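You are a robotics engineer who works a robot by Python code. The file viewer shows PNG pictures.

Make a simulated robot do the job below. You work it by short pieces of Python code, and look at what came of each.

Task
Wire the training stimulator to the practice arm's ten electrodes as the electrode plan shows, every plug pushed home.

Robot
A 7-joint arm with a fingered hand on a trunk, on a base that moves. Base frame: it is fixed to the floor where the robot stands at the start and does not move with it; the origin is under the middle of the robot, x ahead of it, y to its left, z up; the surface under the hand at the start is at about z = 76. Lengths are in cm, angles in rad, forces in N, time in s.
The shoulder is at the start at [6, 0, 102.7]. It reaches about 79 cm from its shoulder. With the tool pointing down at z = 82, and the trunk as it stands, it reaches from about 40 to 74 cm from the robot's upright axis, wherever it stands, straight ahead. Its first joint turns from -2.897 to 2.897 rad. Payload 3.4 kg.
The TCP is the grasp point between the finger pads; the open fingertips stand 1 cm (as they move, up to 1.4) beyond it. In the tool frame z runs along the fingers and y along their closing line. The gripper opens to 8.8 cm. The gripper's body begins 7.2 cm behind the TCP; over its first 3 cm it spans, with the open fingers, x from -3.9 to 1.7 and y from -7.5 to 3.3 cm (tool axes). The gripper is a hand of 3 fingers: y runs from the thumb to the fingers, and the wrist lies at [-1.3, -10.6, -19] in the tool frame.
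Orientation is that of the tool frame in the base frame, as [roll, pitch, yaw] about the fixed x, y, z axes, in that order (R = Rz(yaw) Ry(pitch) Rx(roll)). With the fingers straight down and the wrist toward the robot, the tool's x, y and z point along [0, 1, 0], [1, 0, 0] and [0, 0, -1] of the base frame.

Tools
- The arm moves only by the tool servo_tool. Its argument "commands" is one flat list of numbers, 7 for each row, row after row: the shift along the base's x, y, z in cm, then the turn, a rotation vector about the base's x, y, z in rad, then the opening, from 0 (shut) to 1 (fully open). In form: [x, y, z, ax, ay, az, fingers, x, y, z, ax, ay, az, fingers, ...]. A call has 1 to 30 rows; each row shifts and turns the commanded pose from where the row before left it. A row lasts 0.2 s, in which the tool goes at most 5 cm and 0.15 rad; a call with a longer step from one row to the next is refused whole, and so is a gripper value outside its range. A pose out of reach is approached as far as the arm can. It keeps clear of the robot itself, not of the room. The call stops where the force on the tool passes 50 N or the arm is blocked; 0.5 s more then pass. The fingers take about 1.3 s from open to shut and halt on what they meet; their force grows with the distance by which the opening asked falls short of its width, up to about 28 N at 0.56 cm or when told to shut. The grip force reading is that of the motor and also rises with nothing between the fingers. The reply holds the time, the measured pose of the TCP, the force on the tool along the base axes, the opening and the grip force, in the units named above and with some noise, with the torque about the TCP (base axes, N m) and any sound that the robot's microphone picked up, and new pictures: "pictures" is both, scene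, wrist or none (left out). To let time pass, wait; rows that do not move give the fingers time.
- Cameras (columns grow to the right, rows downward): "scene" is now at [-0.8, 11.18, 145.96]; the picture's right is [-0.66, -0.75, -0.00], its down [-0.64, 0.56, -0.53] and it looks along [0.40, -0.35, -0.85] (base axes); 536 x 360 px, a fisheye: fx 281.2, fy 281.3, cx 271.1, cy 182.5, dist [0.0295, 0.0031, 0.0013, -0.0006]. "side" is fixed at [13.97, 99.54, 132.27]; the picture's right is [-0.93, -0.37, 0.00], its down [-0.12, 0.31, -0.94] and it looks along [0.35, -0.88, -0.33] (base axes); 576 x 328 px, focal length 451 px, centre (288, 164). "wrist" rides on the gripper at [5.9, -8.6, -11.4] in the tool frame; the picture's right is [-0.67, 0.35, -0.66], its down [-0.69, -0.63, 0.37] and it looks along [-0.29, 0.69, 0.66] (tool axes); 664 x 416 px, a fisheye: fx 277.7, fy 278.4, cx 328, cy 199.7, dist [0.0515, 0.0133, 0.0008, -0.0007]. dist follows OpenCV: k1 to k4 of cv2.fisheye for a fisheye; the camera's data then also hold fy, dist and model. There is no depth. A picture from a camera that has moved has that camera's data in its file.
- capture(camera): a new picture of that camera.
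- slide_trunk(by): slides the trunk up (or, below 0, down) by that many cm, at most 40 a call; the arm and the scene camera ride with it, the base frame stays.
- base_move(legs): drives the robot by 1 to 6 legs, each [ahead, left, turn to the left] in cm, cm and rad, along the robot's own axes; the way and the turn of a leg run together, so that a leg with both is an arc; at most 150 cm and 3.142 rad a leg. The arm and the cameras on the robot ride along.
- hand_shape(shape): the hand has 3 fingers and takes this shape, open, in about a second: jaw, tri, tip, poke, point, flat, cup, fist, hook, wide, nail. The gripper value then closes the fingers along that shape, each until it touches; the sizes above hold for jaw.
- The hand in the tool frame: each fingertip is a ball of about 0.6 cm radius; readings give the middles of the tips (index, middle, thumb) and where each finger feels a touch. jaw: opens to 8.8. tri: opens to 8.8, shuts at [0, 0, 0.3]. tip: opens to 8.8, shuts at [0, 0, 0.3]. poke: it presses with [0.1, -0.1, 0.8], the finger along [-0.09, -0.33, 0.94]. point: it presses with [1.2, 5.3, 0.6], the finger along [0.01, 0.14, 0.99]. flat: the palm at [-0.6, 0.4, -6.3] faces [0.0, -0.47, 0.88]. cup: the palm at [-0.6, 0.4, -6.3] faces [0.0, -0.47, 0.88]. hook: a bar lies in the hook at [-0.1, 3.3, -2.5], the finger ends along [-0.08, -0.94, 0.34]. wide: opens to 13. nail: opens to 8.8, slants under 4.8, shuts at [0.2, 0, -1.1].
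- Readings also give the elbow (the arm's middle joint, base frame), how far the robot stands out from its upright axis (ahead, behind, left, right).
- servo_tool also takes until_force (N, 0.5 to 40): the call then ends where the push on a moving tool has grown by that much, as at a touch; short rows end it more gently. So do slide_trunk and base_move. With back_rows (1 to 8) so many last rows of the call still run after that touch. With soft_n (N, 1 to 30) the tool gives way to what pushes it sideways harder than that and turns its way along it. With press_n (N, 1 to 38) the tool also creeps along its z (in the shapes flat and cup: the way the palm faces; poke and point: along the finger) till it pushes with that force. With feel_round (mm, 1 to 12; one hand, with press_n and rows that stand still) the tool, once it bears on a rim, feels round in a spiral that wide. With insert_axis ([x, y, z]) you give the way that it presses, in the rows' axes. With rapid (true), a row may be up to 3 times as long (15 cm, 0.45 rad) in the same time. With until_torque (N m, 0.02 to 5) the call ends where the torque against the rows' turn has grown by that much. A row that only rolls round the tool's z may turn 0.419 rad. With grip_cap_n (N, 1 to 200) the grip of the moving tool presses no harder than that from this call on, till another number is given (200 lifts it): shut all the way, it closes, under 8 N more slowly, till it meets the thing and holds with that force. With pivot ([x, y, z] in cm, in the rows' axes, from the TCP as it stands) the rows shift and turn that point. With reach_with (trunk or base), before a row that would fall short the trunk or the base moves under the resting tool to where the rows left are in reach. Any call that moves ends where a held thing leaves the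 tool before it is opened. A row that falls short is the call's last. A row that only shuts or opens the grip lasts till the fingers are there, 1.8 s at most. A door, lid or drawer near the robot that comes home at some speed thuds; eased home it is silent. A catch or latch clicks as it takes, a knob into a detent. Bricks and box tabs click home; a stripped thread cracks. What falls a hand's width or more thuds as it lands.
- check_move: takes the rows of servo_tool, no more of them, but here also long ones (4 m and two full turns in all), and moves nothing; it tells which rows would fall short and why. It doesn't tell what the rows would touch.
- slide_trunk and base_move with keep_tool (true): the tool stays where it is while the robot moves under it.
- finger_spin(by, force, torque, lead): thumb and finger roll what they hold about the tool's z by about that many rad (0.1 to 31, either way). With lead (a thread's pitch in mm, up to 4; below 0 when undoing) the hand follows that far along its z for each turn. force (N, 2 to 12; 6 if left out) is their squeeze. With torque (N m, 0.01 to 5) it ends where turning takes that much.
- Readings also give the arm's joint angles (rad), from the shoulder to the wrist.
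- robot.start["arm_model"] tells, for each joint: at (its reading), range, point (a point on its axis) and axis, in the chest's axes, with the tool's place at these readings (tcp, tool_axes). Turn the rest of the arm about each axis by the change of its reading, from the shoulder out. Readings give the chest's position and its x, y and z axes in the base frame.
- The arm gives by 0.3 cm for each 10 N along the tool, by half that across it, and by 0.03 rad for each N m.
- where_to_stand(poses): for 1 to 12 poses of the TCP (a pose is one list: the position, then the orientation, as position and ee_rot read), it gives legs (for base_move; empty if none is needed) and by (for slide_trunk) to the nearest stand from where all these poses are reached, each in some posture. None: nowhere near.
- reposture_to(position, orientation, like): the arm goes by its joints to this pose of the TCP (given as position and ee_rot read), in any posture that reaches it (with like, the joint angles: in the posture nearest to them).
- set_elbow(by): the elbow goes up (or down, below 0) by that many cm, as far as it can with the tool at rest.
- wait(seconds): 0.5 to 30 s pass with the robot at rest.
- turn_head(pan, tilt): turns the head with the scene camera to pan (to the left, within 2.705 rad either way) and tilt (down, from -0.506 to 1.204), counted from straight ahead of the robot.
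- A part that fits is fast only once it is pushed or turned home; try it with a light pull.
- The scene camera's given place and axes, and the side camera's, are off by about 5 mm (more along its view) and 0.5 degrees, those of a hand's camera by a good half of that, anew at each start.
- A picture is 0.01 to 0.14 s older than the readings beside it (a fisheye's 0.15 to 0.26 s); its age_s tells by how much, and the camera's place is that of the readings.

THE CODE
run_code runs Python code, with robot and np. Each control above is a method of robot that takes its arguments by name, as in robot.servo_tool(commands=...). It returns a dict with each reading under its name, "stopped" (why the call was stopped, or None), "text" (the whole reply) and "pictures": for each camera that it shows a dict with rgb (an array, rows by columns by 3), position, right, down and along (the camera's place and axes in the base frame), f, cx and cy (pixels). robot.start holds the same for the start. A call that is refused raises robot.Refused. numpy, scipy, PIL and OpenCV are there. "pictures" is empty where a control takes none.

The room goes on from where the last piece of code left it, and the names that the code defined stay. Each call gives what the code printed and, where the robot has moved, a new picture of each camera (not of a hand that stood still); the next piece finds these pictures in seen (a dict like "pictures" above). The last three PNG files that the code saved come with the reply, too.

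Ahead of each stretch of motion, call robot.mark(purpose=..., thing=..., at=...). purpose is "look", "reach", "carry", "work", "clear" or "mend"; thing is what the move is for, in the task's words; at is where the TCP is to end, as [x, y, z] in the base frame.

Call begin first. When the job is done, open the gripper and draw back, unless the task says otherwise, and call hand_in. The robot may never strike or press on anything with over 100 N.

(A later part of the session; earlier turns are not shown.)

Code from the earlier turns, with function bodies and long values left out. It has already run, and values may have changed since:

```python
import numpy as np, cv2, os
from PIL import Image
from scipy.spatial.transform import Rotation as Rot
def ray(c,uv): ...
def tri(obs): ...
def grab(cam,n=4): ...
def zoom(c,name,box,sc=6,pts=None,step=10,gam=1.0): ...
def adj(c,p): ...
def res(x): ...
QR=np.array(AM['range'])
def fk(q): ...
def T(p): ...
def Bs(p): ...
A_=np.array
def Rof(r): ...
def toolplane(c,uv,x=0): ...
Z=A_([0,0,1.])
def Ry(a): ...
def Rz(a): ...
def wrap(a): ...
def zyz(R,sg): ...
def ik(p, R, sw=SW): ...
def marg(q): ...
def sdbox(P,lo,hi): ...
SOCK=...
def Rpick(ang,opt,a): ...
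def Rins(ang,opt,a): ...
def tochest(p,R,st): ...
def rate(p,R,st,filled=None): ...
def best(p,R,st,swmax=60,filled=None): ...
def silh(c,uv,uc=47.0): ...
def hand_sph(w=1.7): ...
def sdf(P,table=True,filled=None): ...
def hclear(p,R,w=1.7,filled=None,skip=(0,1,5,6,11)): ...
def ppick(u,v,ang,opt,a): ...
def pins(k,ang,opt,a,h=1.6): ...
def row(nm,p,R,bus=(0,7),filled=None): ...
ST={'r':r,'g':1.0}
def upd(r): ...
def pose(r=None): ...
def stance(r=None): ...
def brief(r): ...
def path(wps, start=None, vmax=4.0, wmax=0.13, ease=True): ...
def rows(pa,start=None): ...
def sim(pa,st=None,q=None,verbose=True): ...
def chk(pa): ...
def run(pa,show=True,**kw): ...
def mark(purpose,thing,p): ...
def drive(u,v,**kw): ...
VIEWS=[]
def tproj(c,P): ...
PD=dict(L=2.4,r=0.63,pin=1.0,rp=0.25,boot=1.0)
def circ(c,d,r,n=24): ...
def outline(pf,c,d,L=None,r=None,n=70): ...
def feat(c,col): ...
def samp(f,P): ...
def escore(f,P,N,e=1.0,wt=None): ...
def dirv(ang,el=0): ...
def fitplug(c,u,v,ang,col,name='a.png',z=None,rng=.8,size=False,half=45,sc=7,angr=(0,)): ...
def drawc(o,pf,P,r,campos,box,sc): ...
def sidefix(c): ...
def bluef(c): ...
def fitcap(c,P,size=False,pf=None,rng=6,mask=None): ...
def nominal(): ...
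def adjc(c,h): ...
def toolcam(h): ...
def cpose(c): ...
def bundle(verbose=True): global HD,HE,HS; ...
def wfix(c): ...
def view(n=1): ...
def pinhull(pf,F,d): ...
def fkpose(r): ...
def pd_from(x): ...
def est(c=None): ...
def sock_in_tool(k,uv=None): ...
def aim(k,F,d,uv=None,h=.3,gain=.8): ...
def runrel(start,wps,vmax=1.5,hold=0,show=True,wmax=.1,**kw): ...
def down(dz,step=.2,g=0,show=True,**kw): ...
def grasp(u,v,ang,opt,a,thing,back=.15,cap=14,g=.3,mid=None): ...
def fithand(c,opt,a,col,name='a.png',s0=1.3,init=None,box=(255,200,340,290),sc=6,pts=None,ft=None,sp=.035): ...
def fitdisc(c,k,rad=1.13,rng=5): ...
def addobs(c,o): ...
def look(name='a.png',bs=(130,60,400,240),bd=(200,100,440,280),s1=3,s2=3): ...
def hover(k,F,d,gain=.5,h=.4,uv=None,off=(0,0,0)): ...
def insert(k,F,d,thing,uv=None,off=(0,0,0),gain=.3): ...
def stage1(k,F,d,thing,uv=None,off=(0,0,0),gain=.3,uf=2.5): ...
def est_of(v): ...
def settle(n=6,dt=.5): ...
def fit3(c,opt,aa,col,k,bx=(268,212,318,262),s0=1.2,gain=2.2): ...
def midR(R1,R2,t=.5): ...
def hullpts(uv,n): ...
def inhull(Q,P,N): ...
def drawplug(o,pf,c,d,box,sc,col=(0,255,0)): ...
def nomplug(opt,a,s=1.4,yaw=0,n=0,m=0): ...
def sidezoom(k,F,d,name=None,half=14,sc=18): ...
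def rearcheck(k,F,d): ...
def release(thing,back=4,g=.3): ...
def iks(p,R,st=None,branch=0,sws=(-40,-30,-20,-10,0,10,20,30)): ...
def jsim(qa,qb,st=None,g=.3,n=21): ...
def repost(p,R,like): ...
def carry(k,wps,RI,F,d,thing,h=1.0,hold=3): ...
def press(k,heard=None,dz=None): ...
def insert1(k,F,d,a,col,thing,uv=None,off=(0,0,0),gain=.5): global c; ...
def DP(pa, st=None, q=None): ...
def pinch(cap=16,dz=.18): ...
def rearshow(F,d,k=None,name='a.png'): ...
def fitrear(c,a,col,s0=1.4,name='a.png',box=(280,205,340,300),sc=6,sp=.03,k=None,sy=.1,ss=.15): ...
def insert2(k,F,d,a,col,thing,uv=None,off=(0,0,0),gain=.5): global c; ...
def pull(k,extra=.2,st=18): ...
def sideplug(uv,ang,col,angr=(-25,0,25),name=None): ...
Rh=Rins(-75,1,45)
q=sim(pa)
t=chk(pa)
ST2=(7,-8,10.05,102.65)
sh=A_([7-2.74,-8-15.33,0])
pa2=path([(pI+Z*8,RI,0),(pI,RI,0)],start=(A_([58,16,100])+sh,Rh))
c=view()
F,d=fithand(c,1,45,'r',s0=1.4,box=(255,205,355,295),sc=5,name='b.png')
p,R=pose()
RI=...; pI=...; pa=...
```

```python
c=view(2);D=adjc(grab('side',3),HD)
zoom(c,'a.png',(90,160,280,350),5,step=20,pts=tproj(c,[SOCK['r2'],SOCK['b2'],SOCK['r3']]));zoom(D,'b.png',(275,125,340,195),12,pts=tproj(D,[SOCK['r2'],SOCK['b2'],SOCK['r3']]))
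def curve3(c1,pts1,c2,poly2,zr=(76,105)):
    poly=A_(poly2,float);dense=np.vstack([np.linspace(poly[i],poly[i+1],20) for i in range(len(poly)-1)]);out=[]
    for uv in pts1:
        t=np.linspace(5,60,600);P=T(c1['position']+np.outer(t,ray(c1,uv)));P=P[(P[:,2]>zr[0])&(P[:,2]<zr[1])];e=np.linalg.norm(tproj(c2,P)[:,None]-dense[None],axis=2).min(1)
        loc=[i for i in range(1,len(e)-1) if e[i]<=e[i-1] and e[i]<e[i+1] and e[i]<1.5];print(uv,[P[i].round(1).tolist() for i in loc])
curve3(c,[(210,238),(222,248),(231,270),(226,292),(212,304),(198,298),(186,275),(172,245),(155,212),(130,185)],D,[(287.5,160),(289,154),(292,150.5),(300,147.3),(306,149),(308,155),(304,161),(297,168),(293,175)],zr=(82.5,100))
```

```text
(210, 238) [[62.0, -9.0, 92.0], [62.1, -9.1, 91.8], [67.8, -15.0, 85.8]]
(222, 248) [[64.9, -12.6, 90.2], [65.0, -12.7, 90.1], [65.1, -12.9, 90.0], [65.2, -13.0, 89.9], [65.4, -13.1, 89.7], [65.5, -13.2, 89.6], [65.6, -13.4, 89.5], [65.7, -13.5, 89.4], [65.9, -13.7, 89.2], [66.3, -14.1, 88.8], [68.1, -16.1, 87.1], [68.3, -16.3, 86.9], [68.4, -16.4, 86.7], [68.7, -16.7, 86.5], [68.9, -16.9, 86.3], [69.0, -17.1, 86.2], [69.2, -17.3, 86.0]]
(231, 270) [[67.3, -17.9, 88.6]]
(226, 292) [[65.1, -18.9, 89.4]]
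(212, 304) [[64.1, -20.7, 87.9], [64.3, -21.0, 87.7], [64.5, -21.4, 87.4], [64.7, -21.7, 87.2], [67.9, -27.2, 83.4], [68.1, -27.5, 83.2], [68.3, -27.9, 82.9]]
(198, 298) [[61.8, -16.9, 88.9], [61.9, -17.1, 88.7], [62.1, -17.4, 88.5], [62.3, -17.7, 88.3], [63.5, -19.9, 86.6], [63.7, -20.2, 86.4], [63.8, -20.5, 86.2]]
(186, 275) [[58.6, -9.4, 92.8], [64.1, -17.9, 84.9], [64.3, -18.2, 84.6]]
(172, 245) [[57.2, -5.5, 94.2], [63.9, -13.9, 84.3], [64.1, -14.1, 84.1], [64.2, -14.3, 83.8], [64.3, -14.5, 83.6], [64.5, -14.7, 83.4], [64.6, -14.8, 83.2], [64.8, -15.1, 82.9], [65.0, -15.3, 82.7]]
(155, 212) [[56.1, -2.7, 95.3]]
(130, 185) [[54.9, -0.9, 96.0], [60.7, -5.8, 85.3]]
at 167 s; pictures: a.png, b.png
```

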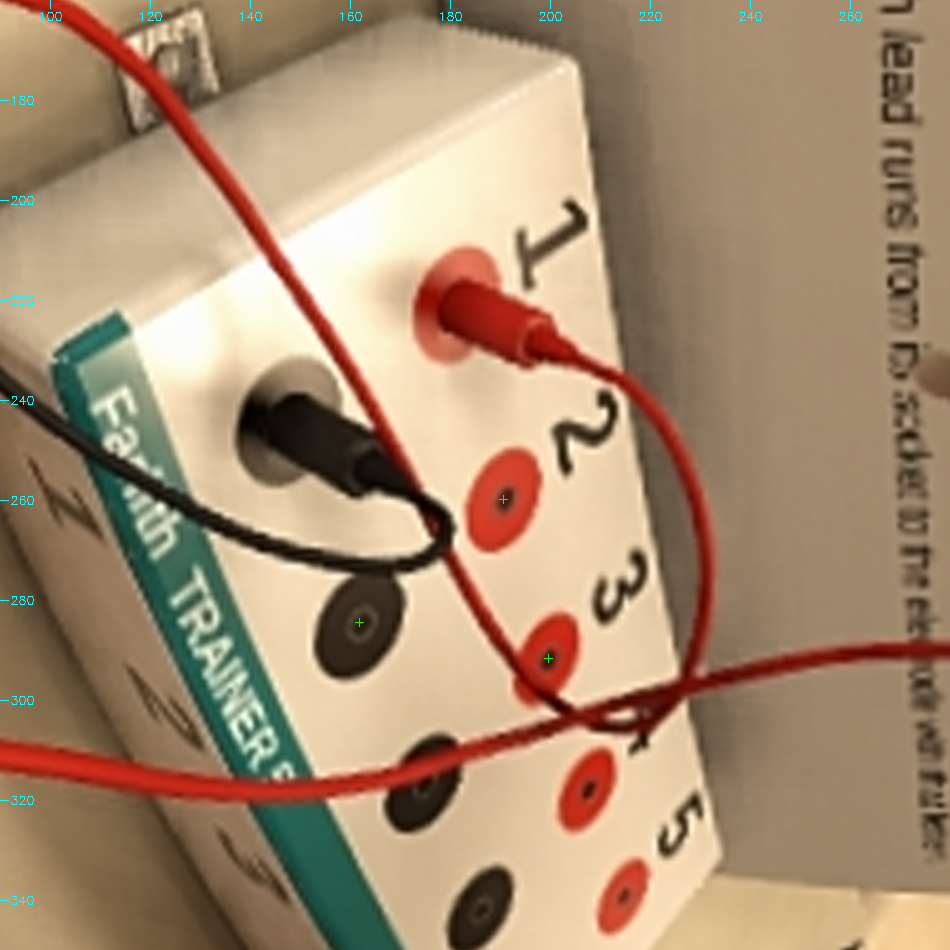

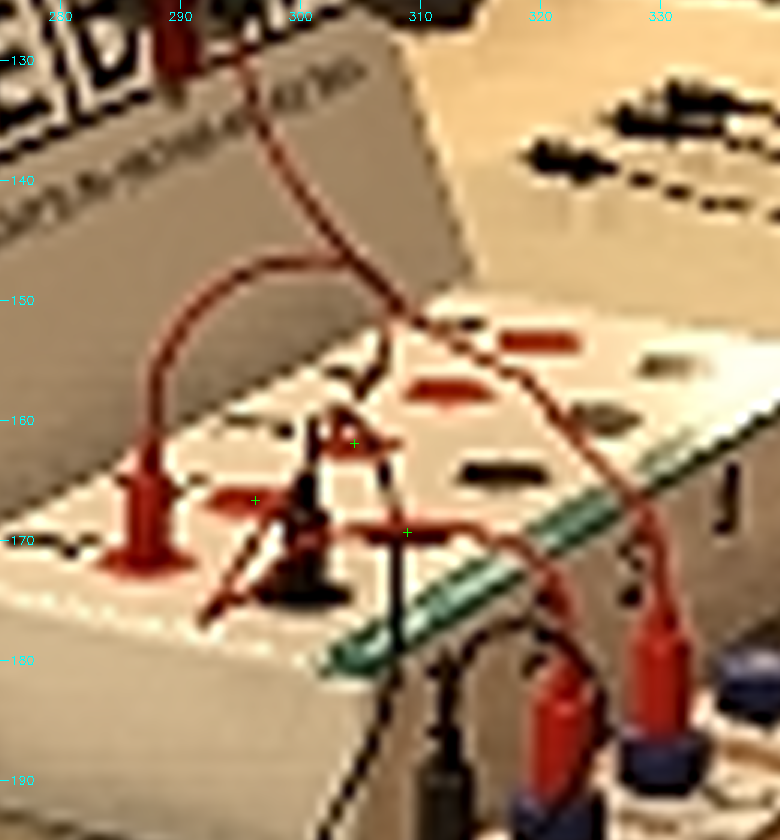

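```python
qa=A_(ST['r']['joint angles'])
for ang in(-10,0):
    RI=Rins(ang,1,45);pI=SOCK['r2']+Z*1-RI@(F+d*.95);pT=pI+A_([1,0,11])
    sws=(0,20,30,40,50);Q=iks(pT,RI,sws=sws)
    for b in(0,):
        for j in range(len(sws)):
            o=jsim(qa,Q[b,j],g=0);print(ang,sws[j],Q[b,j].round(2),'marg %.2f'%marg(Q[b,j]),'hand %.1f fore %.1f'%(o[:,3].min(),o[:,4].min()),o[::5,:3].round(0).tolist())
    print(iks(pI,RI,sws=sws)[0].round(2))
```

```text
-10 0 [ 0.64  0.56  0.    1.49  1.14  0.95 -2.79] marg 0.21 hand 9.1 fore 20.0 [[62.0, -7.0, 100.0], [69.0, -9.0, 101.0], [72.0, -12.0, 100.0], [72.0, -15.0, 99.0], [68.0, -19.0, 97.0]]
-10 20 [ 1.08  0.64  0.6   1.49  0.76  0.77 -2.63] marg 0.37 hand 8.5 fore 19.6 [[62.0, -7.0, 100.0], [69.0, -8.0, 100.0], [72.0, -10.0, 99.0], [72.0, -13.0, 98.0], [68.0, -19.0, 97.0]]
-10 30 [ 1.23  0.72  0.84  1.49  0.53  0.71 -2.5 ] marg 0.50 hand 7.9 fore 18.6 [[62.0, -7.0, 100.0], [69.0, -7.0, 99.0], [72.0, -9.0, 97.0], [72.0, -12.0, 97.0], [68.0, -19.0, 97.0]]
-10 40 [ 1.34  0.82  1.04  1.49  0.27  0.67 -2.34] marg 0.66 hand 7.5 fore 17.4 [[62.0, -7.0, 100.0], [69.0, -6.0, 98.0], [72.0, -7.0, 96.0], [72.0, -11.0, 95.0], [68.0, -19.0, 97.0]]
-10 50 [ 1.41  0.94  1.2   1.49 -0.    0.65 -2.17] marg 0.84 hand 7.3 fore 16.0 [[62.0, -7.0, 100.0], [69.0, -5.0, 97.0], [72.0, -5.0, 94.0], [71.0, -8.0, 94.0], [68.0, -19.0, 97.0]]
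[[ 0.65  0.74  0.    1.59  1.35  0.87 -3.13]
 [ 1.02  0.81  0.49  1.59  0.99  0.66 -3.01]
 [ 1.17  0.88  0.7   1.59  0.76  0.57 -2.88]
 [ 1.29  0.98  0.89  1.59  0.47  0.5  -2.7 ]
 [ 1.38  1.09  1.04  1.59  0.13  0.47 -2.46]]
0 0 [ 0.67  0.66  0.    1.32  1.07  1.14 -2.82] marg 0.18 hand 7.9 fore 20.1 [[62.0, -7.0, 100.0], [70.0, -8.0, 101.0], [74.0, -11.0, 101.0], [73.0, -14.0, 100.0], [68.0, -19.0, 97.0]]
0 20 [ 1.02  0.72  0.53  1.32  0.72  0.99 -2.68] marg 0.32 hand 7.5 fore 19.9 [[62.0, -7.0, 100.0], [70.0, -7.0, 100.0], [74.0, -8.0, 100.0], [73.0, -12.0, 98.0], [68.0, -19.0, 97.0]]
0 30 [ 1.16  0.79  0.76  1.32  0.52  0.93 -2.59] marg 0.42 hand 7.1 fore 19.4 [[62.0, -7.0, 100.0], [70.0, -6.0, 100.0], [74.0, -7.0, 98.0], [73.0, -11.0, 97.0], [68.0, -19.0, 97.0]]
0 40 [ 1.26  0.88  0.96  1.32  0.3   0.89 -2.47] marg 0.53 hand 6.8 fore 18.4 [[62.0, -7.0, 100.0], [70.0, -5.0, 99.0], [74.0, -5.0, 97.0], [73.0, -9.0, 96.0], [68.0, -19.0, 97.0]]
0 50 [ 1.33  0.98  1.14  1.32  0.08  0.87 -2.35] marg 0.66 hand 6.6 fore 17.3 [[62.0, -7.0, 100.0], [70.0, -4.0, 98.0], [73.0, -3.0, 95.0], [72.0, -7.0, 95.0], [68.0, -19.0, 97.0]]
[[ 0.68  0.82  0.    1.43  1.2   1.03 -3.11]
 [ 1.    0.88  0.46  1.43  0.84  0.85 -2.97]
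 [ 1.13  0.95  0.66  1.43  0.63  0.78 -2.87]
 [ 1.24  1.03  0.85  1.43  0.39  0.73 -2.73]
 [ 1.32  1.13  1.01  1.43  0.14  0.7  -2.58]]
at 167 s; pictures: none, as the robot has not moved
```

```python
RI=Rins(-3,1,45);pI=SOCK['r2']+Z*1-RI@(F+d*.95);pT=pI+A_([1.2,0,11])
mark('carry','red plug to red socket 2',pI-Z*2)
r=repost(pT,RI,iks(pT,RI,sws=(40,))[0,0])
pa=path([(pI+A_([1.5,0,2.5]),RI,0),(pI,RI,0)],vmax=2.2);pa+=pa[-1:]*3;t=chk(pa)
def meas1(k,a,col,s0=1.4):
    global c
    c=view(2);o=fitdisc(c,k,1.25) if k[0] in 'rb' else fitcap(c,SOCK[k]);print('socket',o[1:])
    F,d=fithand(c,1,a,col,s0=s0,name='b.png',box=(225,195,345,285),pts=[o[0]]);_=aim(k,F,d,uv=o[0]);return F,d,o[0]
if t.startswith('every'):
    r=run(pa);F,d,uv=meas1('r2',45,'r');look(bs=(110,60,380,240))
```

```text
Traceback (most recent call last):
  File "code86", line 4, in <module>
    r=repost(pT,RI,iks(pT,RI,sws=(40,))[0,0])
  File "code63", line 3, in repost
    r=upd(robot.reposture_to(position=Bs(p).tolist(),orientation=Rot.from_matrix(RU@R).as_euler('xyz').tolist(),like=[float(x) for x in like]));brief(r);return r
          ~~~~~~~~~~~~~~~~~~^^^^^^^^^^^^^^^^^^^^^^^^^^^^^^^^^^^^^^^^^^^^^^^^^^^^^^^^^^^^^^^^^^^^^^^^^^^^^^^^^^^^^^^^^^^^^^^^^^^^^^^^^^^^^^^^^^
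Refused: it found no way there; nothing moved
at 167 s; pictures: scene, wrist, side
```

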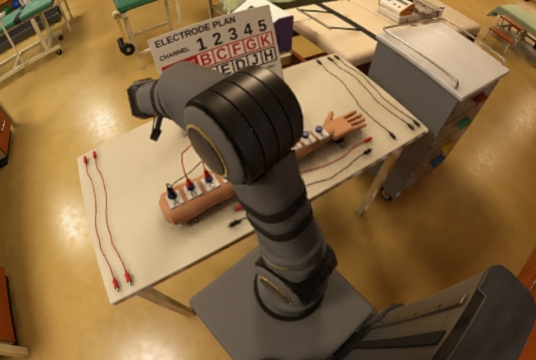

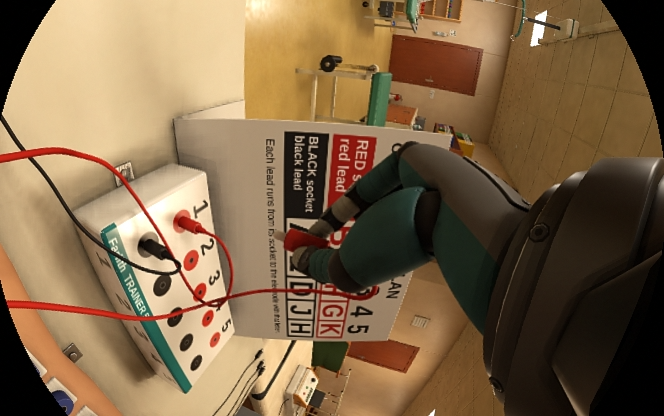

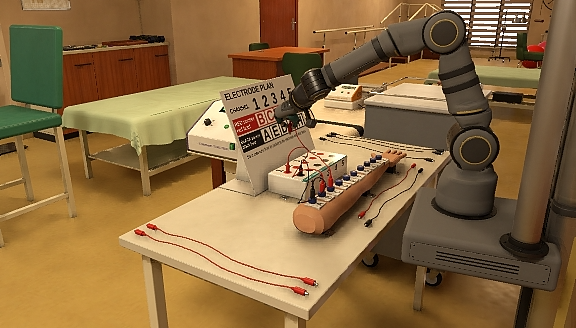

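```python
def jpath(qa,qb,n=16,g=0):
    st=stance();Rb=Rz(np.radians(st[2]))[0];o=A_([st[0],st[1],st[3]]);p0,R0=pose();pf,Rf,_,_=fk(qa);e=p0-(Rb@pf+o);out=[]
    for t in np.linspace(0,1,n+1)[1:]:
        p,R,_,_=fk(qa*(1-t)+qb*t);out.append((Rb@p+o+e*(1-t),Rb@R,g))
    return out
p,R=pose()
for ang in(-3,-20):
  RI=Rins(ang,1,45);pI=SOCK['r2']+Z*1-RI@(F+d*.95);pT=pI+A_([1.2,0,11])
  for sw in(0,20,40):
    pa=jpath(qa,iks(pT,RI,sws=(sw,))[0,0],n=18);pa+=path([(pI-Z*2,RI,0)],start=(pT,RI));print(ang,sw,end='');chk(pa)
  for zz in(104,110):
    pa=path([(A_([64,-12,zz]),midR(R,RI,.5),0),(pT,RI,0),(pI-Z*2,RI,0)]);print(ang,'z',zz,end='');chk(pa)
```

```text
-3 0  check: every row is in reach
-3 20  check: every row is in reach
-3 40  check: every row is in reach
-3 z 104  check: would fall short: row 4, 5, 6, 7, 8, 9, 10 (row 4: joint 7 at its end (1 is at the shoulder); short by 0.4 cm and 0.035 rad; another posture of the arm reaches the last pose; with reach_with the robot looks for a place from which the rows are in reach)
-3 z 110  check: would fall short: row 4, 5, 6, 7, 8, 9, 10 (row 4: joint 7 at its end (1 is at the shoulder); short by 1.9 cm and 0.14 rad; another posture of the arm reaches the last pose; with reach_with the robot looks for a place from which the rows are in reach)
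-20 0  check: every row is in reach
-20 20  check: every row is in reach
-20 40  check: every row is in reach
-20 z 104  check: would fall short: row 4, 5, 6, 7 (row 4: joint 7 at its end (1 is at the shoulder); short by 1.3 cm and 0.105 rad; another posture of the arm reaches the last pose; with reach_with the robot looks for a place from which the rows are in reach)
-20 z 110  check: would fall short: row 4, 5, 6, 7, 8 (row 4: joint 7 at its end (1 is at the shoulder); short by 2.0 cm and 0.122 rad; another posture of the arm reaches the last pose; with reach_with the robot looks for a place from which the rows are in reach)
at 167 s; pictures: scene, wrist, side
```

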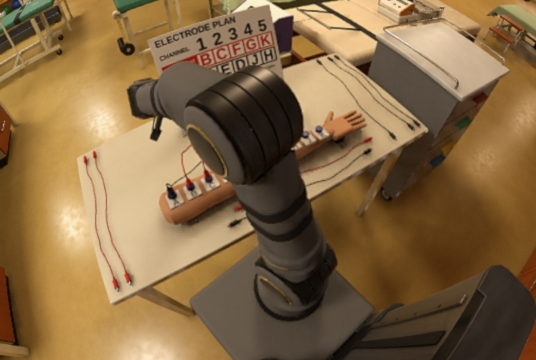

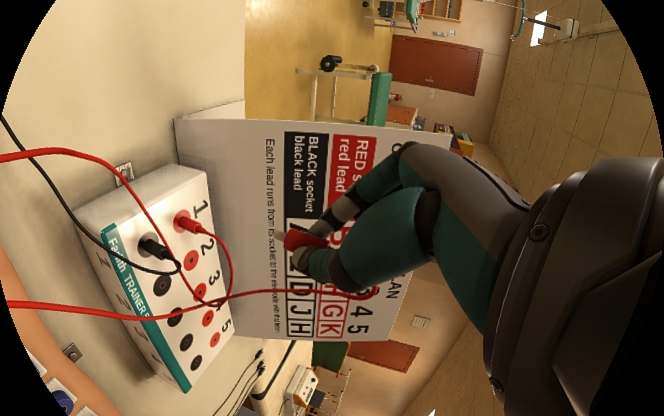

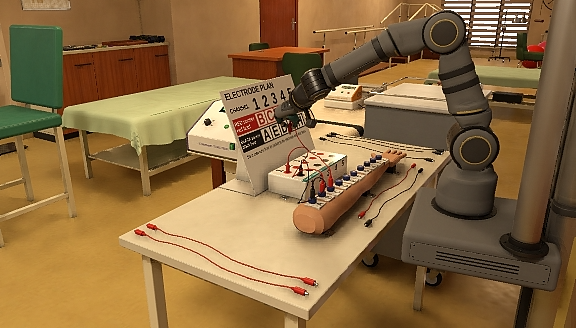

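```python
def meas1(k,a,col,s0=1.4):
    global c
    c=view(2);o=fitdisc(c,k,1.25) if k[0] in 'rb' else fitcap(c,SOCK[k]);print('socket',o[1:])
    F,d=fithand(c,1,a,col,s0=s0,name='b.png',box=(225,195,345,285),pts=[o[0]]);_=aim(k,F,d,uv=o[0]);return F,d,o[0]
RI=Rins(-3,1,45);pI=SOCK['r2']+Z*1-RI@(F+d*.95);pT=pI+A_([1.2,0,11])
pa=jpath(qa,iks(pT,RI,sws=(25,))[0,0],n=15);pa+=path([(pI+A_([1.5,0,2.5]),RI,0),(pI,RI,0)],vmax=2.5,start=(pT,RI));pa+=pa[-1:]*3
print(np.abs(np.linalg.norm(rows(pa)[:,3:6],axis=1)).max(),len(pa));t=chk(pa)
if t.startswith('every'):
    r=run(pa);F,d,uv=meas1('r2',45,'r');look(bs=(110,60,380,240))
```

```text
0.10013084992987016 24
  check: every row is in reach
t 171.8 stop: None | p [ 66.88 -19.27  86.16] F [-0.5  0.5 -0.1] Tq [ 0.   -0.02  0.  ] w 0.99 gf 7.5 q [ 0.98  0.85  0.43  1.48  0.92  0.81 -2.99]
    {'mean force': [-0.33, 0.43, -0.35], 'fingertips': [[0.0, 1.02, 0.3], [-0.72, -0.22, -4.88], [-0.04, -0.98, 0.18]], 'touch': [[0.01, 0.66, 0.32], None, [0.02, -0.63, 0.17]], "joints allow a turn about the tool's z of": [1.222, -2.269]}
socket (array([-2.4,  2.4]), np.float64(0.76))
inhand pitch 42.3 yaw 1.1 s 1.46 n -0.10 m -0.01 tip [1.7  0.09 1.93] score 50
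sock px pred [261.6 226.4] seen [259.9 228.3] shift [ 0.05 -0.14 -0.06]
tip-socket [-0.11 -0.12  1.07] lean deg 3.0
at 172 s; pictures: scene, wrist, side, b.png, a.png
```

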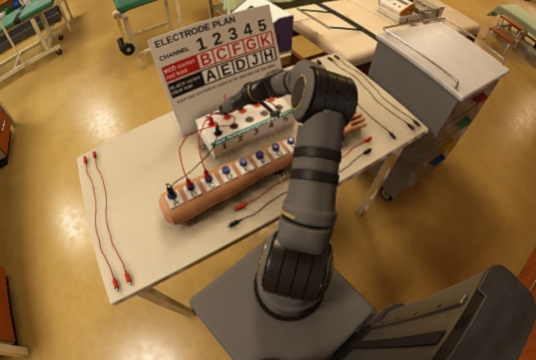

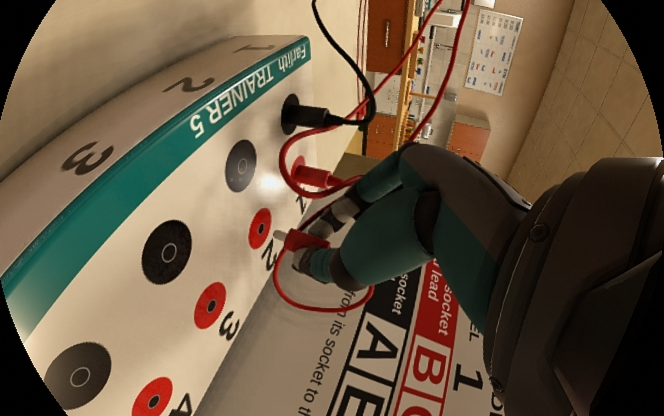

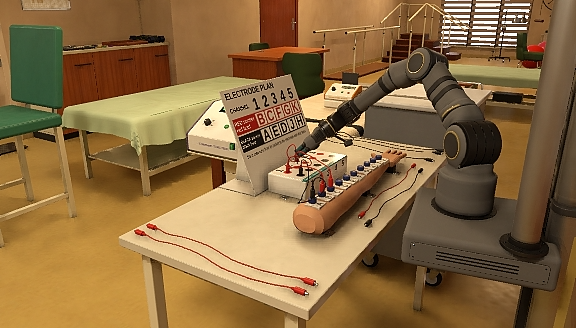

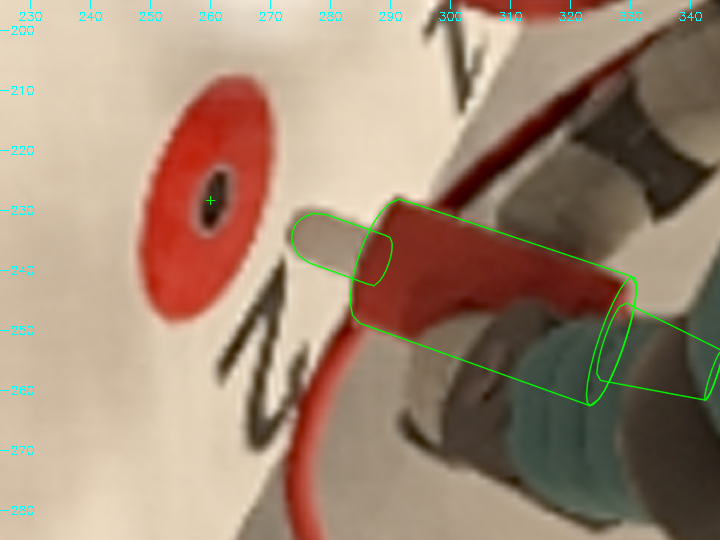

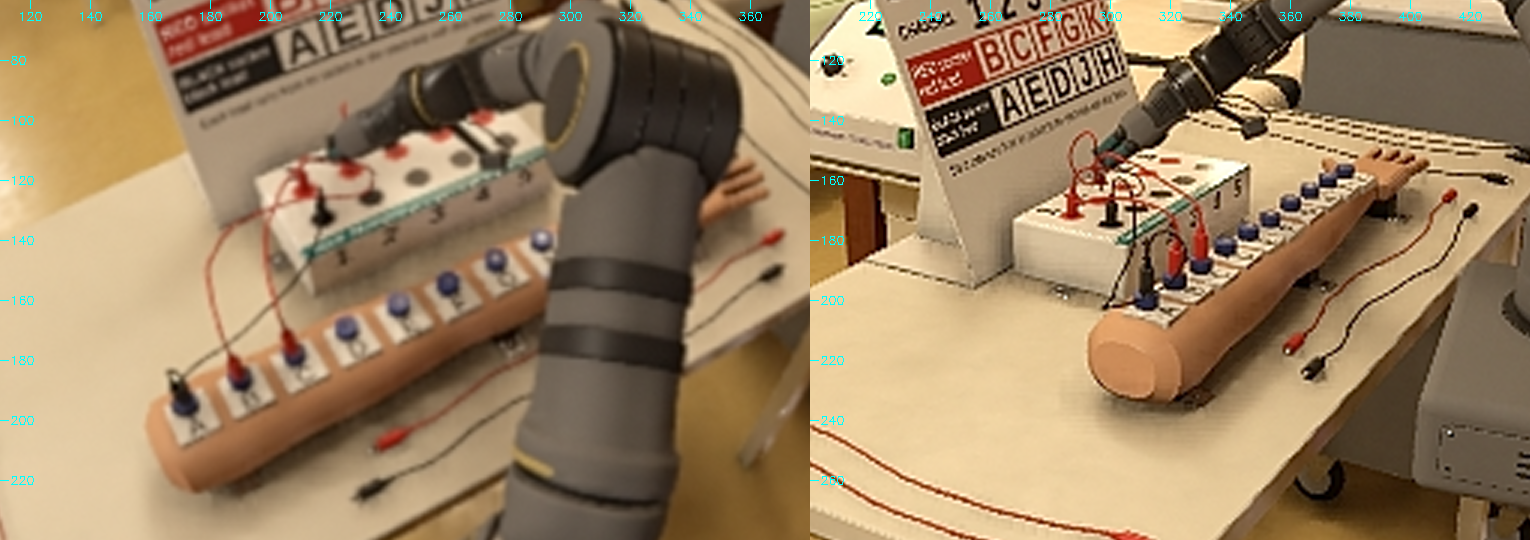

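```python
import inspect
print(pose())
```

```text
(array([ 66.882, -19.265,  86.16 ]), array([[-0.708,  0.054,  0.704],
       [ 0.039,  0.999, -0.038],
       [-0.705,  0.   , -0.709]]))
at 172 s; pictures: none, as the robot has not moved
```

```python
F,d,uv=meas1('r2',45,'r')
print(F,d,uv, ST['r']['fingertips'],ST['r']['grasp_force'])
```

```text
socket (array([-2.4,  2.4]), np.float64(0.76))
inhand pitch 42.3 yaw 1.1 s 1.46 n -0.10 m -0.01 tip [1.7  0.09 1.93] score 50
sock px pred [261.6 226.4] seen [259.9 228.3] shift [ 0.05 -0.14 -0.06]
tip-socket [-0.11 -0.12  1.07] lean deg 3.0
[0.994 0.07  1.291] [0.74  0.019 0.673] [259.935 228.282] [[0.0, 1.02, 0.3], [-0.72, -0.22, -4.88], [-0.04, -0.98, 0.18]] 7.5
at 172 s; pictures: b.png
```

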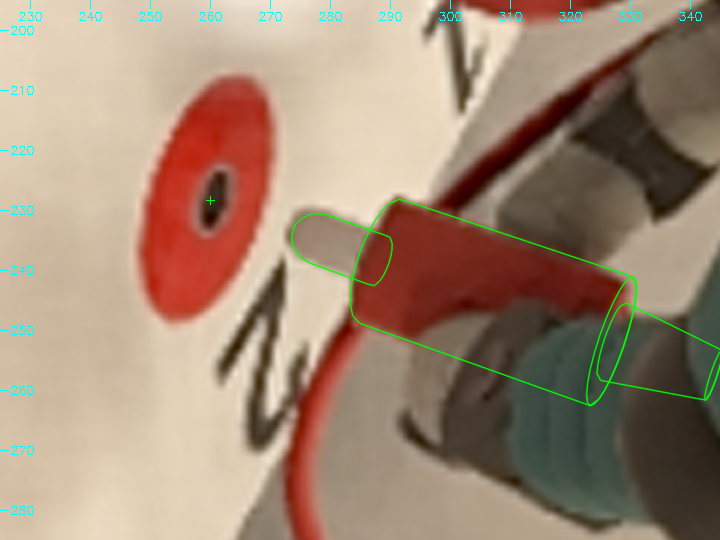

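```python
st0,p2,R2=aim('r2',F,d,uv=uv,gain=.5,h=.35)
pa=path([(p2,R2,0)],start=st0,vmax=.6,wmax=.08,ease=False);pa+=[(p2-Z*.19*i,R2,0) for i in range(1,9)]
t=chk(pa);sim(pa);print(QR)
if t.startswith('every'):
    ok=insert1('r2',F,d,45,'r','red plug into red socket 2',uv=uv,gain=.5);brief(ST['r'])
```

```text
sock px pred [261.6 226.4] seen [259.9 228.3] shift [ 0.05 -0.14 -0.06]
tip-socket [-0.11 -0.12  1.07] lean deg 3.0
  check: every row is in reach
  n=10 margin 0.02 dq 0.09 hand 1.4 (row 9) forearm 10.2 wristR 46 sw 22..44 qend [ 1.28  1.09  0.89  1.49  0.36  0.6  -2.75]
[[-2.862  2.862]
 [-1.466  2.059]
 [-2.566  2.566]
 [ 0.035  2.566]
 [-2.862  2.862]
 [-2.007  2.007]
 [-3.002  3.002]]
sock px pred [261.6 226.4] seen [259.9 228.3] shift [ 0.05 -0.14 -0.06]
tip-socket [-0.11 -0.12  1.07] lean deg 3.0
stage1 depth 0.23 F [0.5 0.5 1.4] None stopped xy err [-0.07  0.1 ] tip shift [[0.0, 0.0, 0.0], [0.0, 0.0, 0.0]]
inhand pitch 45.6 yaw -0.1 s 1.38 n -0.13 m -0.00 tip [1.52 0.05 1.99] score 45
change of lean 3.5
stage2 depth 0.54 F [-1.9  0.8  5.7] heard None gf 16.1 stopped
t 176.1 stop: stopped in row 8: the force on the tool changed by as much as was asked; the commanded pose now lies on the row's line, as far along as the tool got | p [ 66.88 -18.79  84.43] F [-1.9  0.8  5.7] Tq [ 0.04 -0.   -0.02] w 0.68 gf 16.1 q [ 1.09  0.93  0.59  1.5   0.81  0.71 -3.01]
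    {'fingertips': [[0.0, 1.02, 0.3], [-0.72, -0.22, -4.88], [-0.27, -0.93, 0.15]], 'touch': [[0.04, 0.66, 0.33], None, [-0.32, -0.49, 0.11]], "joints allow a turn about the tool's z of": [1.222, -4.014], 'stopped in row 8': "the force on the tool changed by as much as was asked; the commanded pose now lies on the row's line, as far along as the tool got"}
at 176 s; pictures: scene, wrist, side, a.png
```

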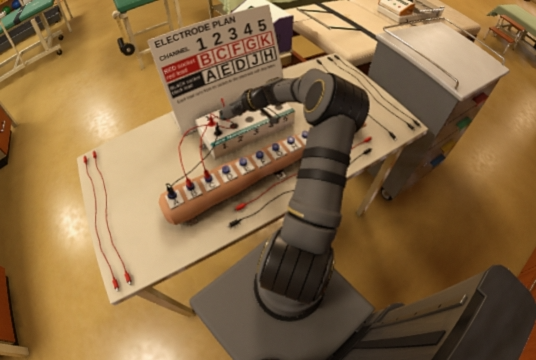

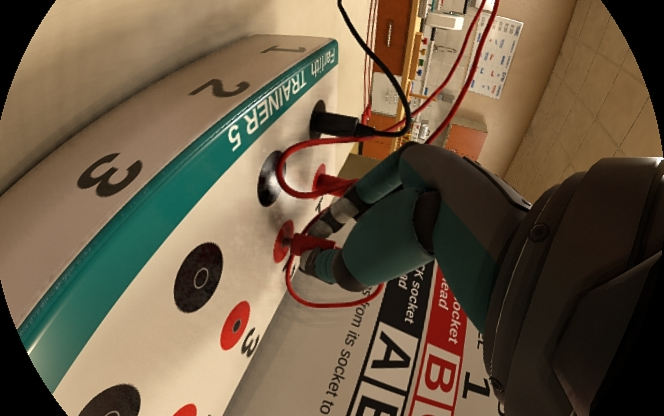

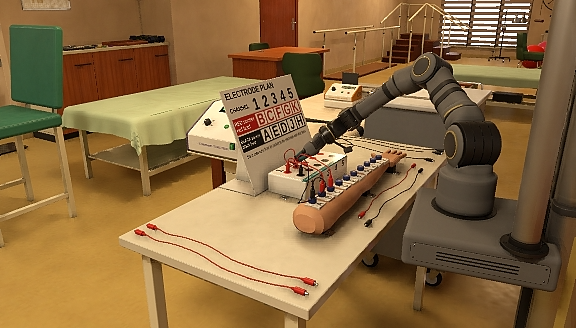

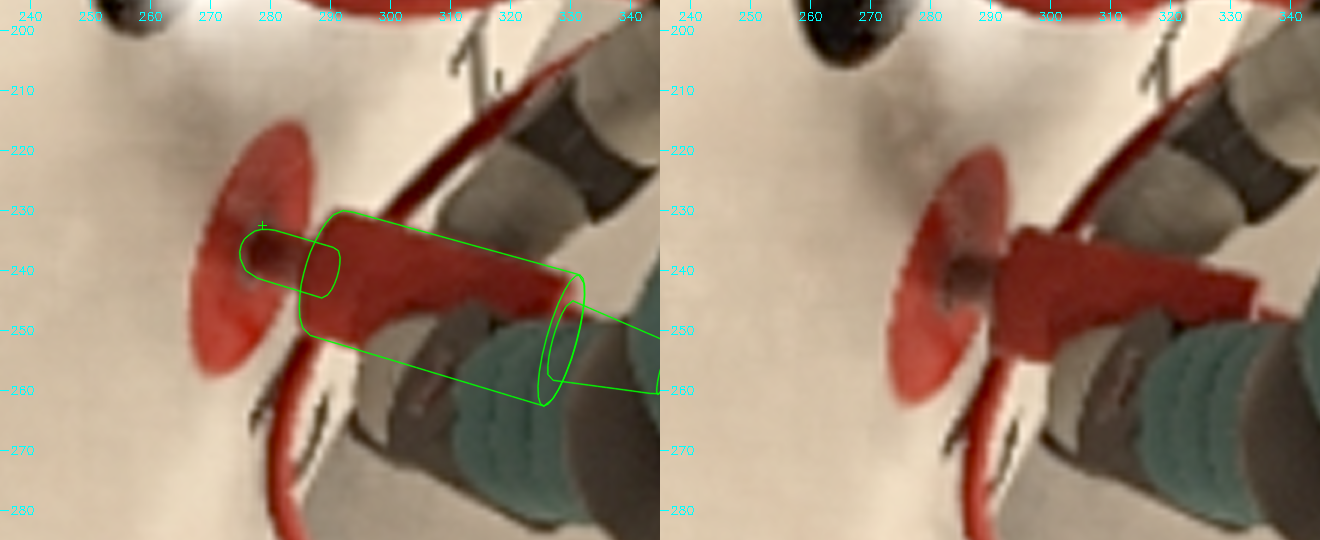

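```python
c=view(3);o=fitdisc(c,'r2',1.25,rng=7);print(o)
F2,d2=fithand(c,1,45,'r',s0=1.4,name='b.png',box=(235,195,355,285),pts=[o[0]])
S,p,R=sock_in_tool('r2',o[0]);print('dir world',(R@d2).round(3),'front',(p+R@F2-S).round(2),'tip',(p+R@(F2+d2*PD['pin'])-S).round(2))
ft=A_(ST['r']['fingertips']);print('pinch mid - S',(p+R@((ft[0]+ft[2])/2)-S).round(2),'index',(p+R@ft[0]-S).round(2),'thumb',(p+R@ft[2]-S).round(2))
```

```text
(array([283.585, 240.929]), array([-0.6,  4.3]), np.float64(0.51))
inhand pitch 45.6 yaw -5.5 s 1.16 n -0.12 m 0.00 tip [ 1.25 -0.13  1.81] score 38
sock px pred [282.2 237.8] seen [283.6 240.9] shift [ 0.12 -0.1   0.12]
dir world [ 0.035 -0.103 -0.994] front [0.16 0.15 0.58] tip [ 0.19  0.05 -0.36]
pinch mid - S [-0.    0.24  1.73] index [0.01 1.22 1.58] thumb [-0.02 -0.73  1.89]
at 176 s; pictures: b.png
```

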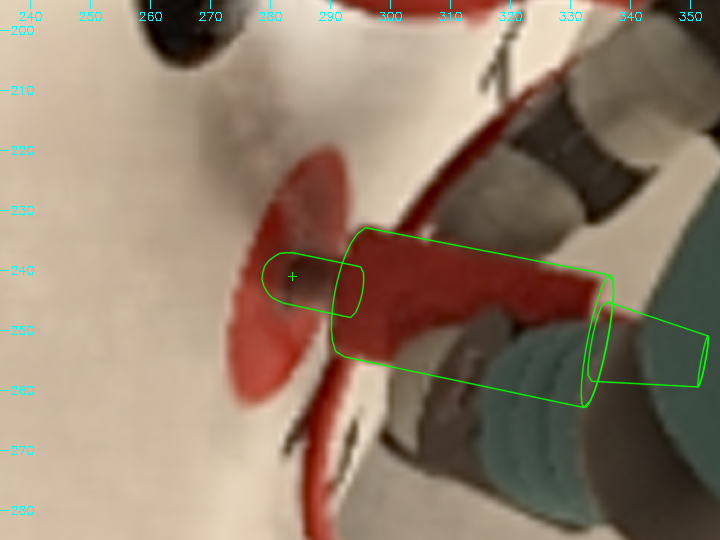

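```python
mark('work','red plug into red socket 2',est()[0]-Z*.6)
sh=Bs(A_([0,-.27,0.]))
r=upd(robot.servo_tool(commands=list(sh/2)+[0,0,0,0]+list(sh/2)+[0,0,0,0]+[0,0,0,0,0,0,0]*2,grip_cap_n=22));brief(r)
c=view(2);o=fitdisc(c,'r2',1.25,rng=7);print(o)
F2,d2=fithand(c,1,45,'r',s0=1.2,name='b.png',box=(235,195,355,285),pts=[o[0]])
S,p,R=sock_in_tool('r2',o[0]);print('dir world',(R@d2).round(3),'front',(p+R@F2-S).round(2),'tip',(p+R@(F2+d2*PD['pin'])-S).round(2))
ft=A_(ST['r']['fingertips']);print('pinch mid - S',(p+R@((ft[0]+ft[2])/2)-S).round(2),'index',(p+R@ft[0]-S).round(2),'thumb',(p+R@ft[2]-S).round(2))
```

```text
t 177.0 stop: None | p [ 66.89 -18.98  84.34] F [-1.3  3.9  4.5] Tq [ 0.09 -0.01  0.01] w 0.59 gf 22.3 q [ 1.12  0.95  0.62  1.49  0.76  0.7  -2.99]
    {'mean force': [-0.29, 4.48, 4.88], 'fingertips': [[0.0, 1.02, 0.3], [-0.72, -0.22, -4.88], [-0.25, -0.84, 0.24]], 'touch': [[-0.03, 0.78, 0.29], None, [-0.28, -0.46, 0.19]], "joints allow a turn about the tool's z of": [1.222, -4.014]}
(array([283.522, 239.368]), array([-2. ,  1.6]), np.float64(0.53))
inhand pitch 45.5 yaw -3.3 s 1.17 n -0.11 m 0.00 tip [1.28 0.   1.86] score 38
sock px pred [284.1 236.9] seen [283.5 239.4] shift [ 0.08 -0.12  0.01]
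dir world [ 0.034 -0.065 -0.997] front [0.15 0.12 0.6 ] tip [ 0.18  0.06 -0.35]
pinch mid - S [-0.01  0.17  1.76] index [-0.03  1.1   1.65] thumb [ 0.01 -0.76  1.88]
at 177 s; pictures: scene, wrist, side, b.png
```

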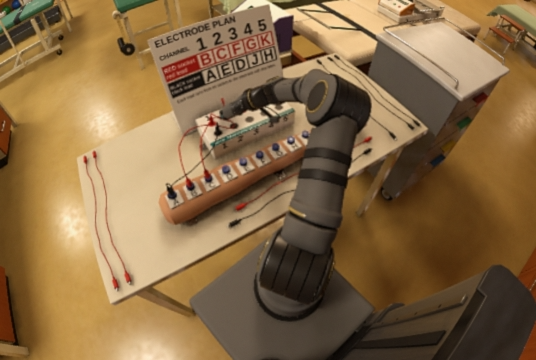

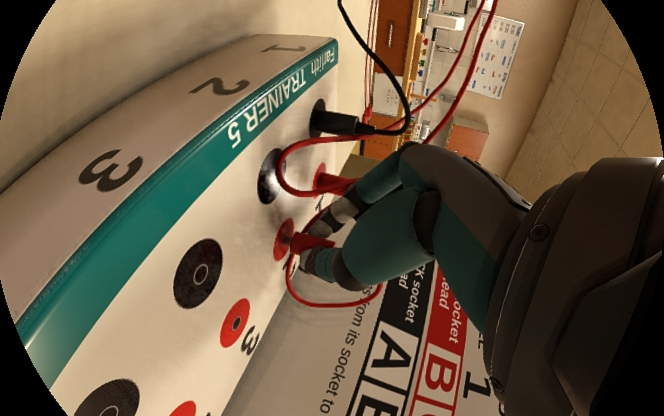

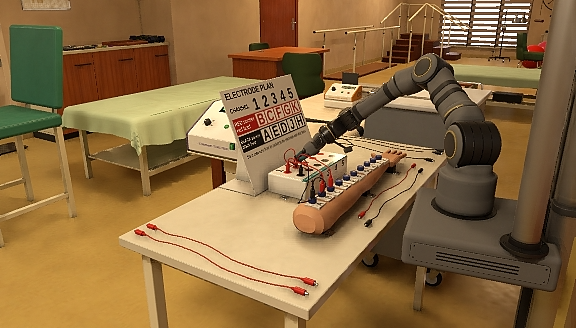

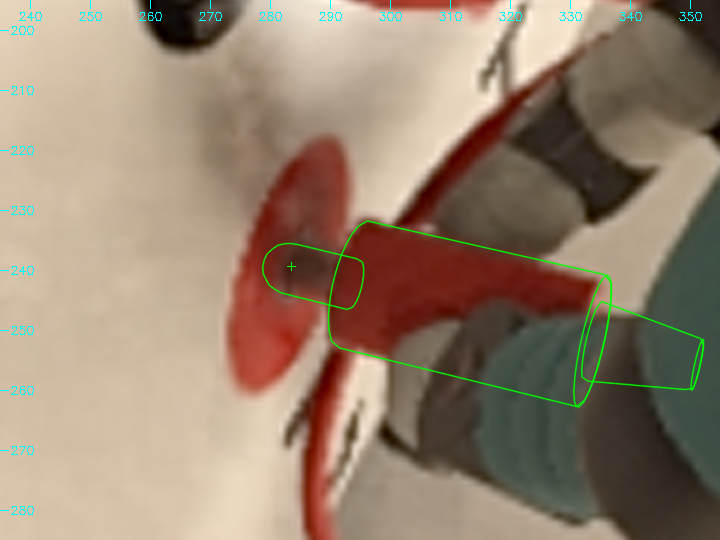

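```python
p,R=est(VIEWS[-1]);q=A_(ST['r']['joint angles']);print(q)
for th in (-.06,0,.06):
    R2=Rot.from_rotvec([th,0,0]).as_matrix()@R
    Q=iks(p,R2,sws=(16,20,24,28,32,36,40))
    b=np.abs(Q-q).max(-1).min(-1).argmin()
    print(th);print(Q[b].round(2))
print(ST['r']['elbow'],ST['r']['text'][-900:])
```

```text
[ 1.115  0.949  0.623  1.491  0.761  0.703 -2.99 ]
-0.06
[[ 0.94  0.85  0.38  1.52  1.    0.75 -3.13]
 [ 1.    0.87  0.46  1.52  0.92  0.72 -3.09]
 [ 1.06  0.89  0.55  1.52  0.83  0.68 -3.05]
 [ 1.11  0.92  0.63  1.52  0.73  0.65 -3.  ]
 [ 1.16  0.95  0.7   1.52  0.63  0.63 -2.94]
 [ 1.21  0.99  0.78  1.52  0.53  0.6  -2.87]
 [ 1.25  1.03  0.85  1.52  0.41  0.58 -2.8 ]]
0
[[ 0.94  0.87  0.37  1.5   1.02  0.81 -3.12]
 [ 1.    0.89  0.45  1.5   0.94  0.77 -3.09]
 [ 1.06  0.92  0.54  1.5   0.86  0.74 -3.05]
 [ 1.11  0.94  0.62  1.5   0.77  0.71 -3.  ]
 [ 1.16  0.98  0.69  1.5   0.68  0.68 -2.95]
 [ 1.21  1.01  0.76  1.5   0.58  0.65 -2.9 ]
 [ 1.25  1.05  0.83  1.5   0.48  0.63 -2.83]]
0.06
[[ 0.95  0.9   0.36  1.47  1.05  0.86 -3.11]
 [ 1.01  0.92  0.44  1.47  0.97  0.83 -3.08]
 [ 1.06  0.94  0.52  1.47  0.89  0.79 -3.05]
 [ 1.12  0.97  0.6   1.47  0.81  0.76 -3.01]
 [ 1.16  1.    0.68  1.47  0.72  0.73 -2.96]
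 [ 1.21  1.03  0.75  1.47  0.63  0.7  -2.91]
 [ 1.25  1.07  0.82  1.47  0.53  0.68 -2.85]]
[23.02, -28.45, 115.52] t: 177.0
position: [62.5, -30.47, 84.34]
ee_rot: [-3.137, 0.815, 2.922]
wrist_force: [-0.6, 4.1, 4.5]
mean force: [-0.29, 4.48, 4.88]
torque: [0.09, -0.03, 0.01]
grip_width: 0.59
grasp_force: 22.3
shape: tip
fingertips: [[0.0, 1.02, 0.3], [-0.72, -0.22, -4.88], [-0.25, -0.84, 0.24]]
touch: [[-0.03, 0.78, 0.29], -, [-0.28, -0.46, 0.19]]
joint angles: [1.115, 0.949, 0.623, 1.491, 0.761, 0.703, -2.99]
elbow: [23.02, -28.45, 115.52]
joints allow a turn about the tool's z of: [1.222, -4.014]
trunk travel left (down, up): [-49.6, 9.4]
robot x, y, heading: [5.1, -8.72, -0.003]
stands out: [58.7, 27.1, 26.4, 33.8]
chest position: [5.39, -8.52, 102.45]
chest axes: [[1.0, -0.0056, 0.0006], [0.0056, 1.0, -0.0005], [-0.0006, 0.0005, 1.0]]
head pan, tilt: [-0.721, 1.014]
at 177 s; pictures: none, as the robot has not moved
```

```python
mark('work','red plug into red socket 2',est()[0]-Z*.6)
sh=Bs(A_([0.03,.03,0.]));ro=Bs(A_([.06,0,0]))
r=upd(robot.servo_tool(commands=(list(sh/2)+list(ro/2)+[0])*2+[0,0,0,0,0,0,0]*2));brief(r)
c=view(2);o=fitdisc(c,'r2',1.25,rng=7);print(o)
F2,d2=fithand(c,1,45,'r',s0=1.2,name='b.png',box=(235,195,355,285),pts=[o[0]])
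S,p,R=sock_in_tool('r2',o[0]);print('dir world',(R@d2).round(3),'front',(p+R@F2-S).round(2),'tip',(p+R@(F2+d2*PD['pin'])-S).round(2))
ft=A_(ST['r']['fingertips']);print('pinch mid - S',(p+R@((ft[0]+ft[2])/2)-S).round(2),'index',(p+R@ft[0]-S).round(2),'thumb',(p+R@ft[2]-S).round(2))
if not r.get('heard') and (R@d2)[2]<-.998:
    ST['z0']=est()[0][2]+.4
    ok=press('r2',None,dz=1.4);brief(ST['r']);c=view(1);Image.fromarray(zoom(c,None,(235,195,355,285),6,gam=.65)).save('a.png')
```

```text
t 178.0 stop: None | p [ 66.92 -19.14  84.38] F [-0.8  2.8  5.8] Tq [0.06 0.01 0.  ] w 0.61 gf 22.1 q [ 1.17  1.01  0.7   1.46  0.69  0.72 -2.93]
    {'mean force': [-0.27, 3.09, 5.04], 'fingertips': [[0.0, 1.02, 0.3], [-0.72, -0.22, -4.88], [-0.25, -0.84, 0.24]], 'touch': [[0.01, 0.77, 0.33], None, [-0.33, -0.5, 0.17]], "joints allow a turn about the tool's z of": [1.047, -4.014]}
(array([283.736, 238.868]), array([-1.5,  2.8]), np.float64(0.5))
inhand pitch 45.5 yaw -2.5 s 1.15 n -0.11 m -0.00 tip [1.27 0.03 1.84] score 38
sock px pred [283.8 236.2] seen [283.7 238.9] shift [ 0.09 -0.12  0.03]
dir world [ 0.031  0.009 -0.999] front [0.21 0.1  0.6 ] tip [ 0.23  0.11 -0.35]
pinch mid - S [0.06 0.07 1.75] index [0.04 1.   1.69] thumb [ 0.08 -0.87  1.81]
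stage2 depth 1.13 F [-3.7  1.7  6. ] heard snap gf 22.3 stopped
pull n=1 depth 0.95 F [-2.6  3.1 -2.8] mean [-1.92, 2.82, -2.04] None
HOLDS
t 181.3 stop: None | p [ 66.88 -19.13  83.91] F [-2.6  3.1 -2.8] Tq [ 0.05 -0.    0.01] w 0.6 gf 21.5 q [ 1.27  1.11  0.86  1.46  0.45  0.66 -2.81]
    {'mean force': [-1.92, 2.82, -2.04], 'fingertips': [[0.12, 1.03, 0.36], [-0.72, -0.22, -4.88], [-0.3, -0.82, 0.17]], 'touch': [[0.01, 0.73, 0.42], None, [-0.29, -0.53, 0.26]], "joints allow a turn about the tool's z of": [1.047, -4.014]}
at 181 s; pictures: scene, wrist, side, b.png, a.png
```

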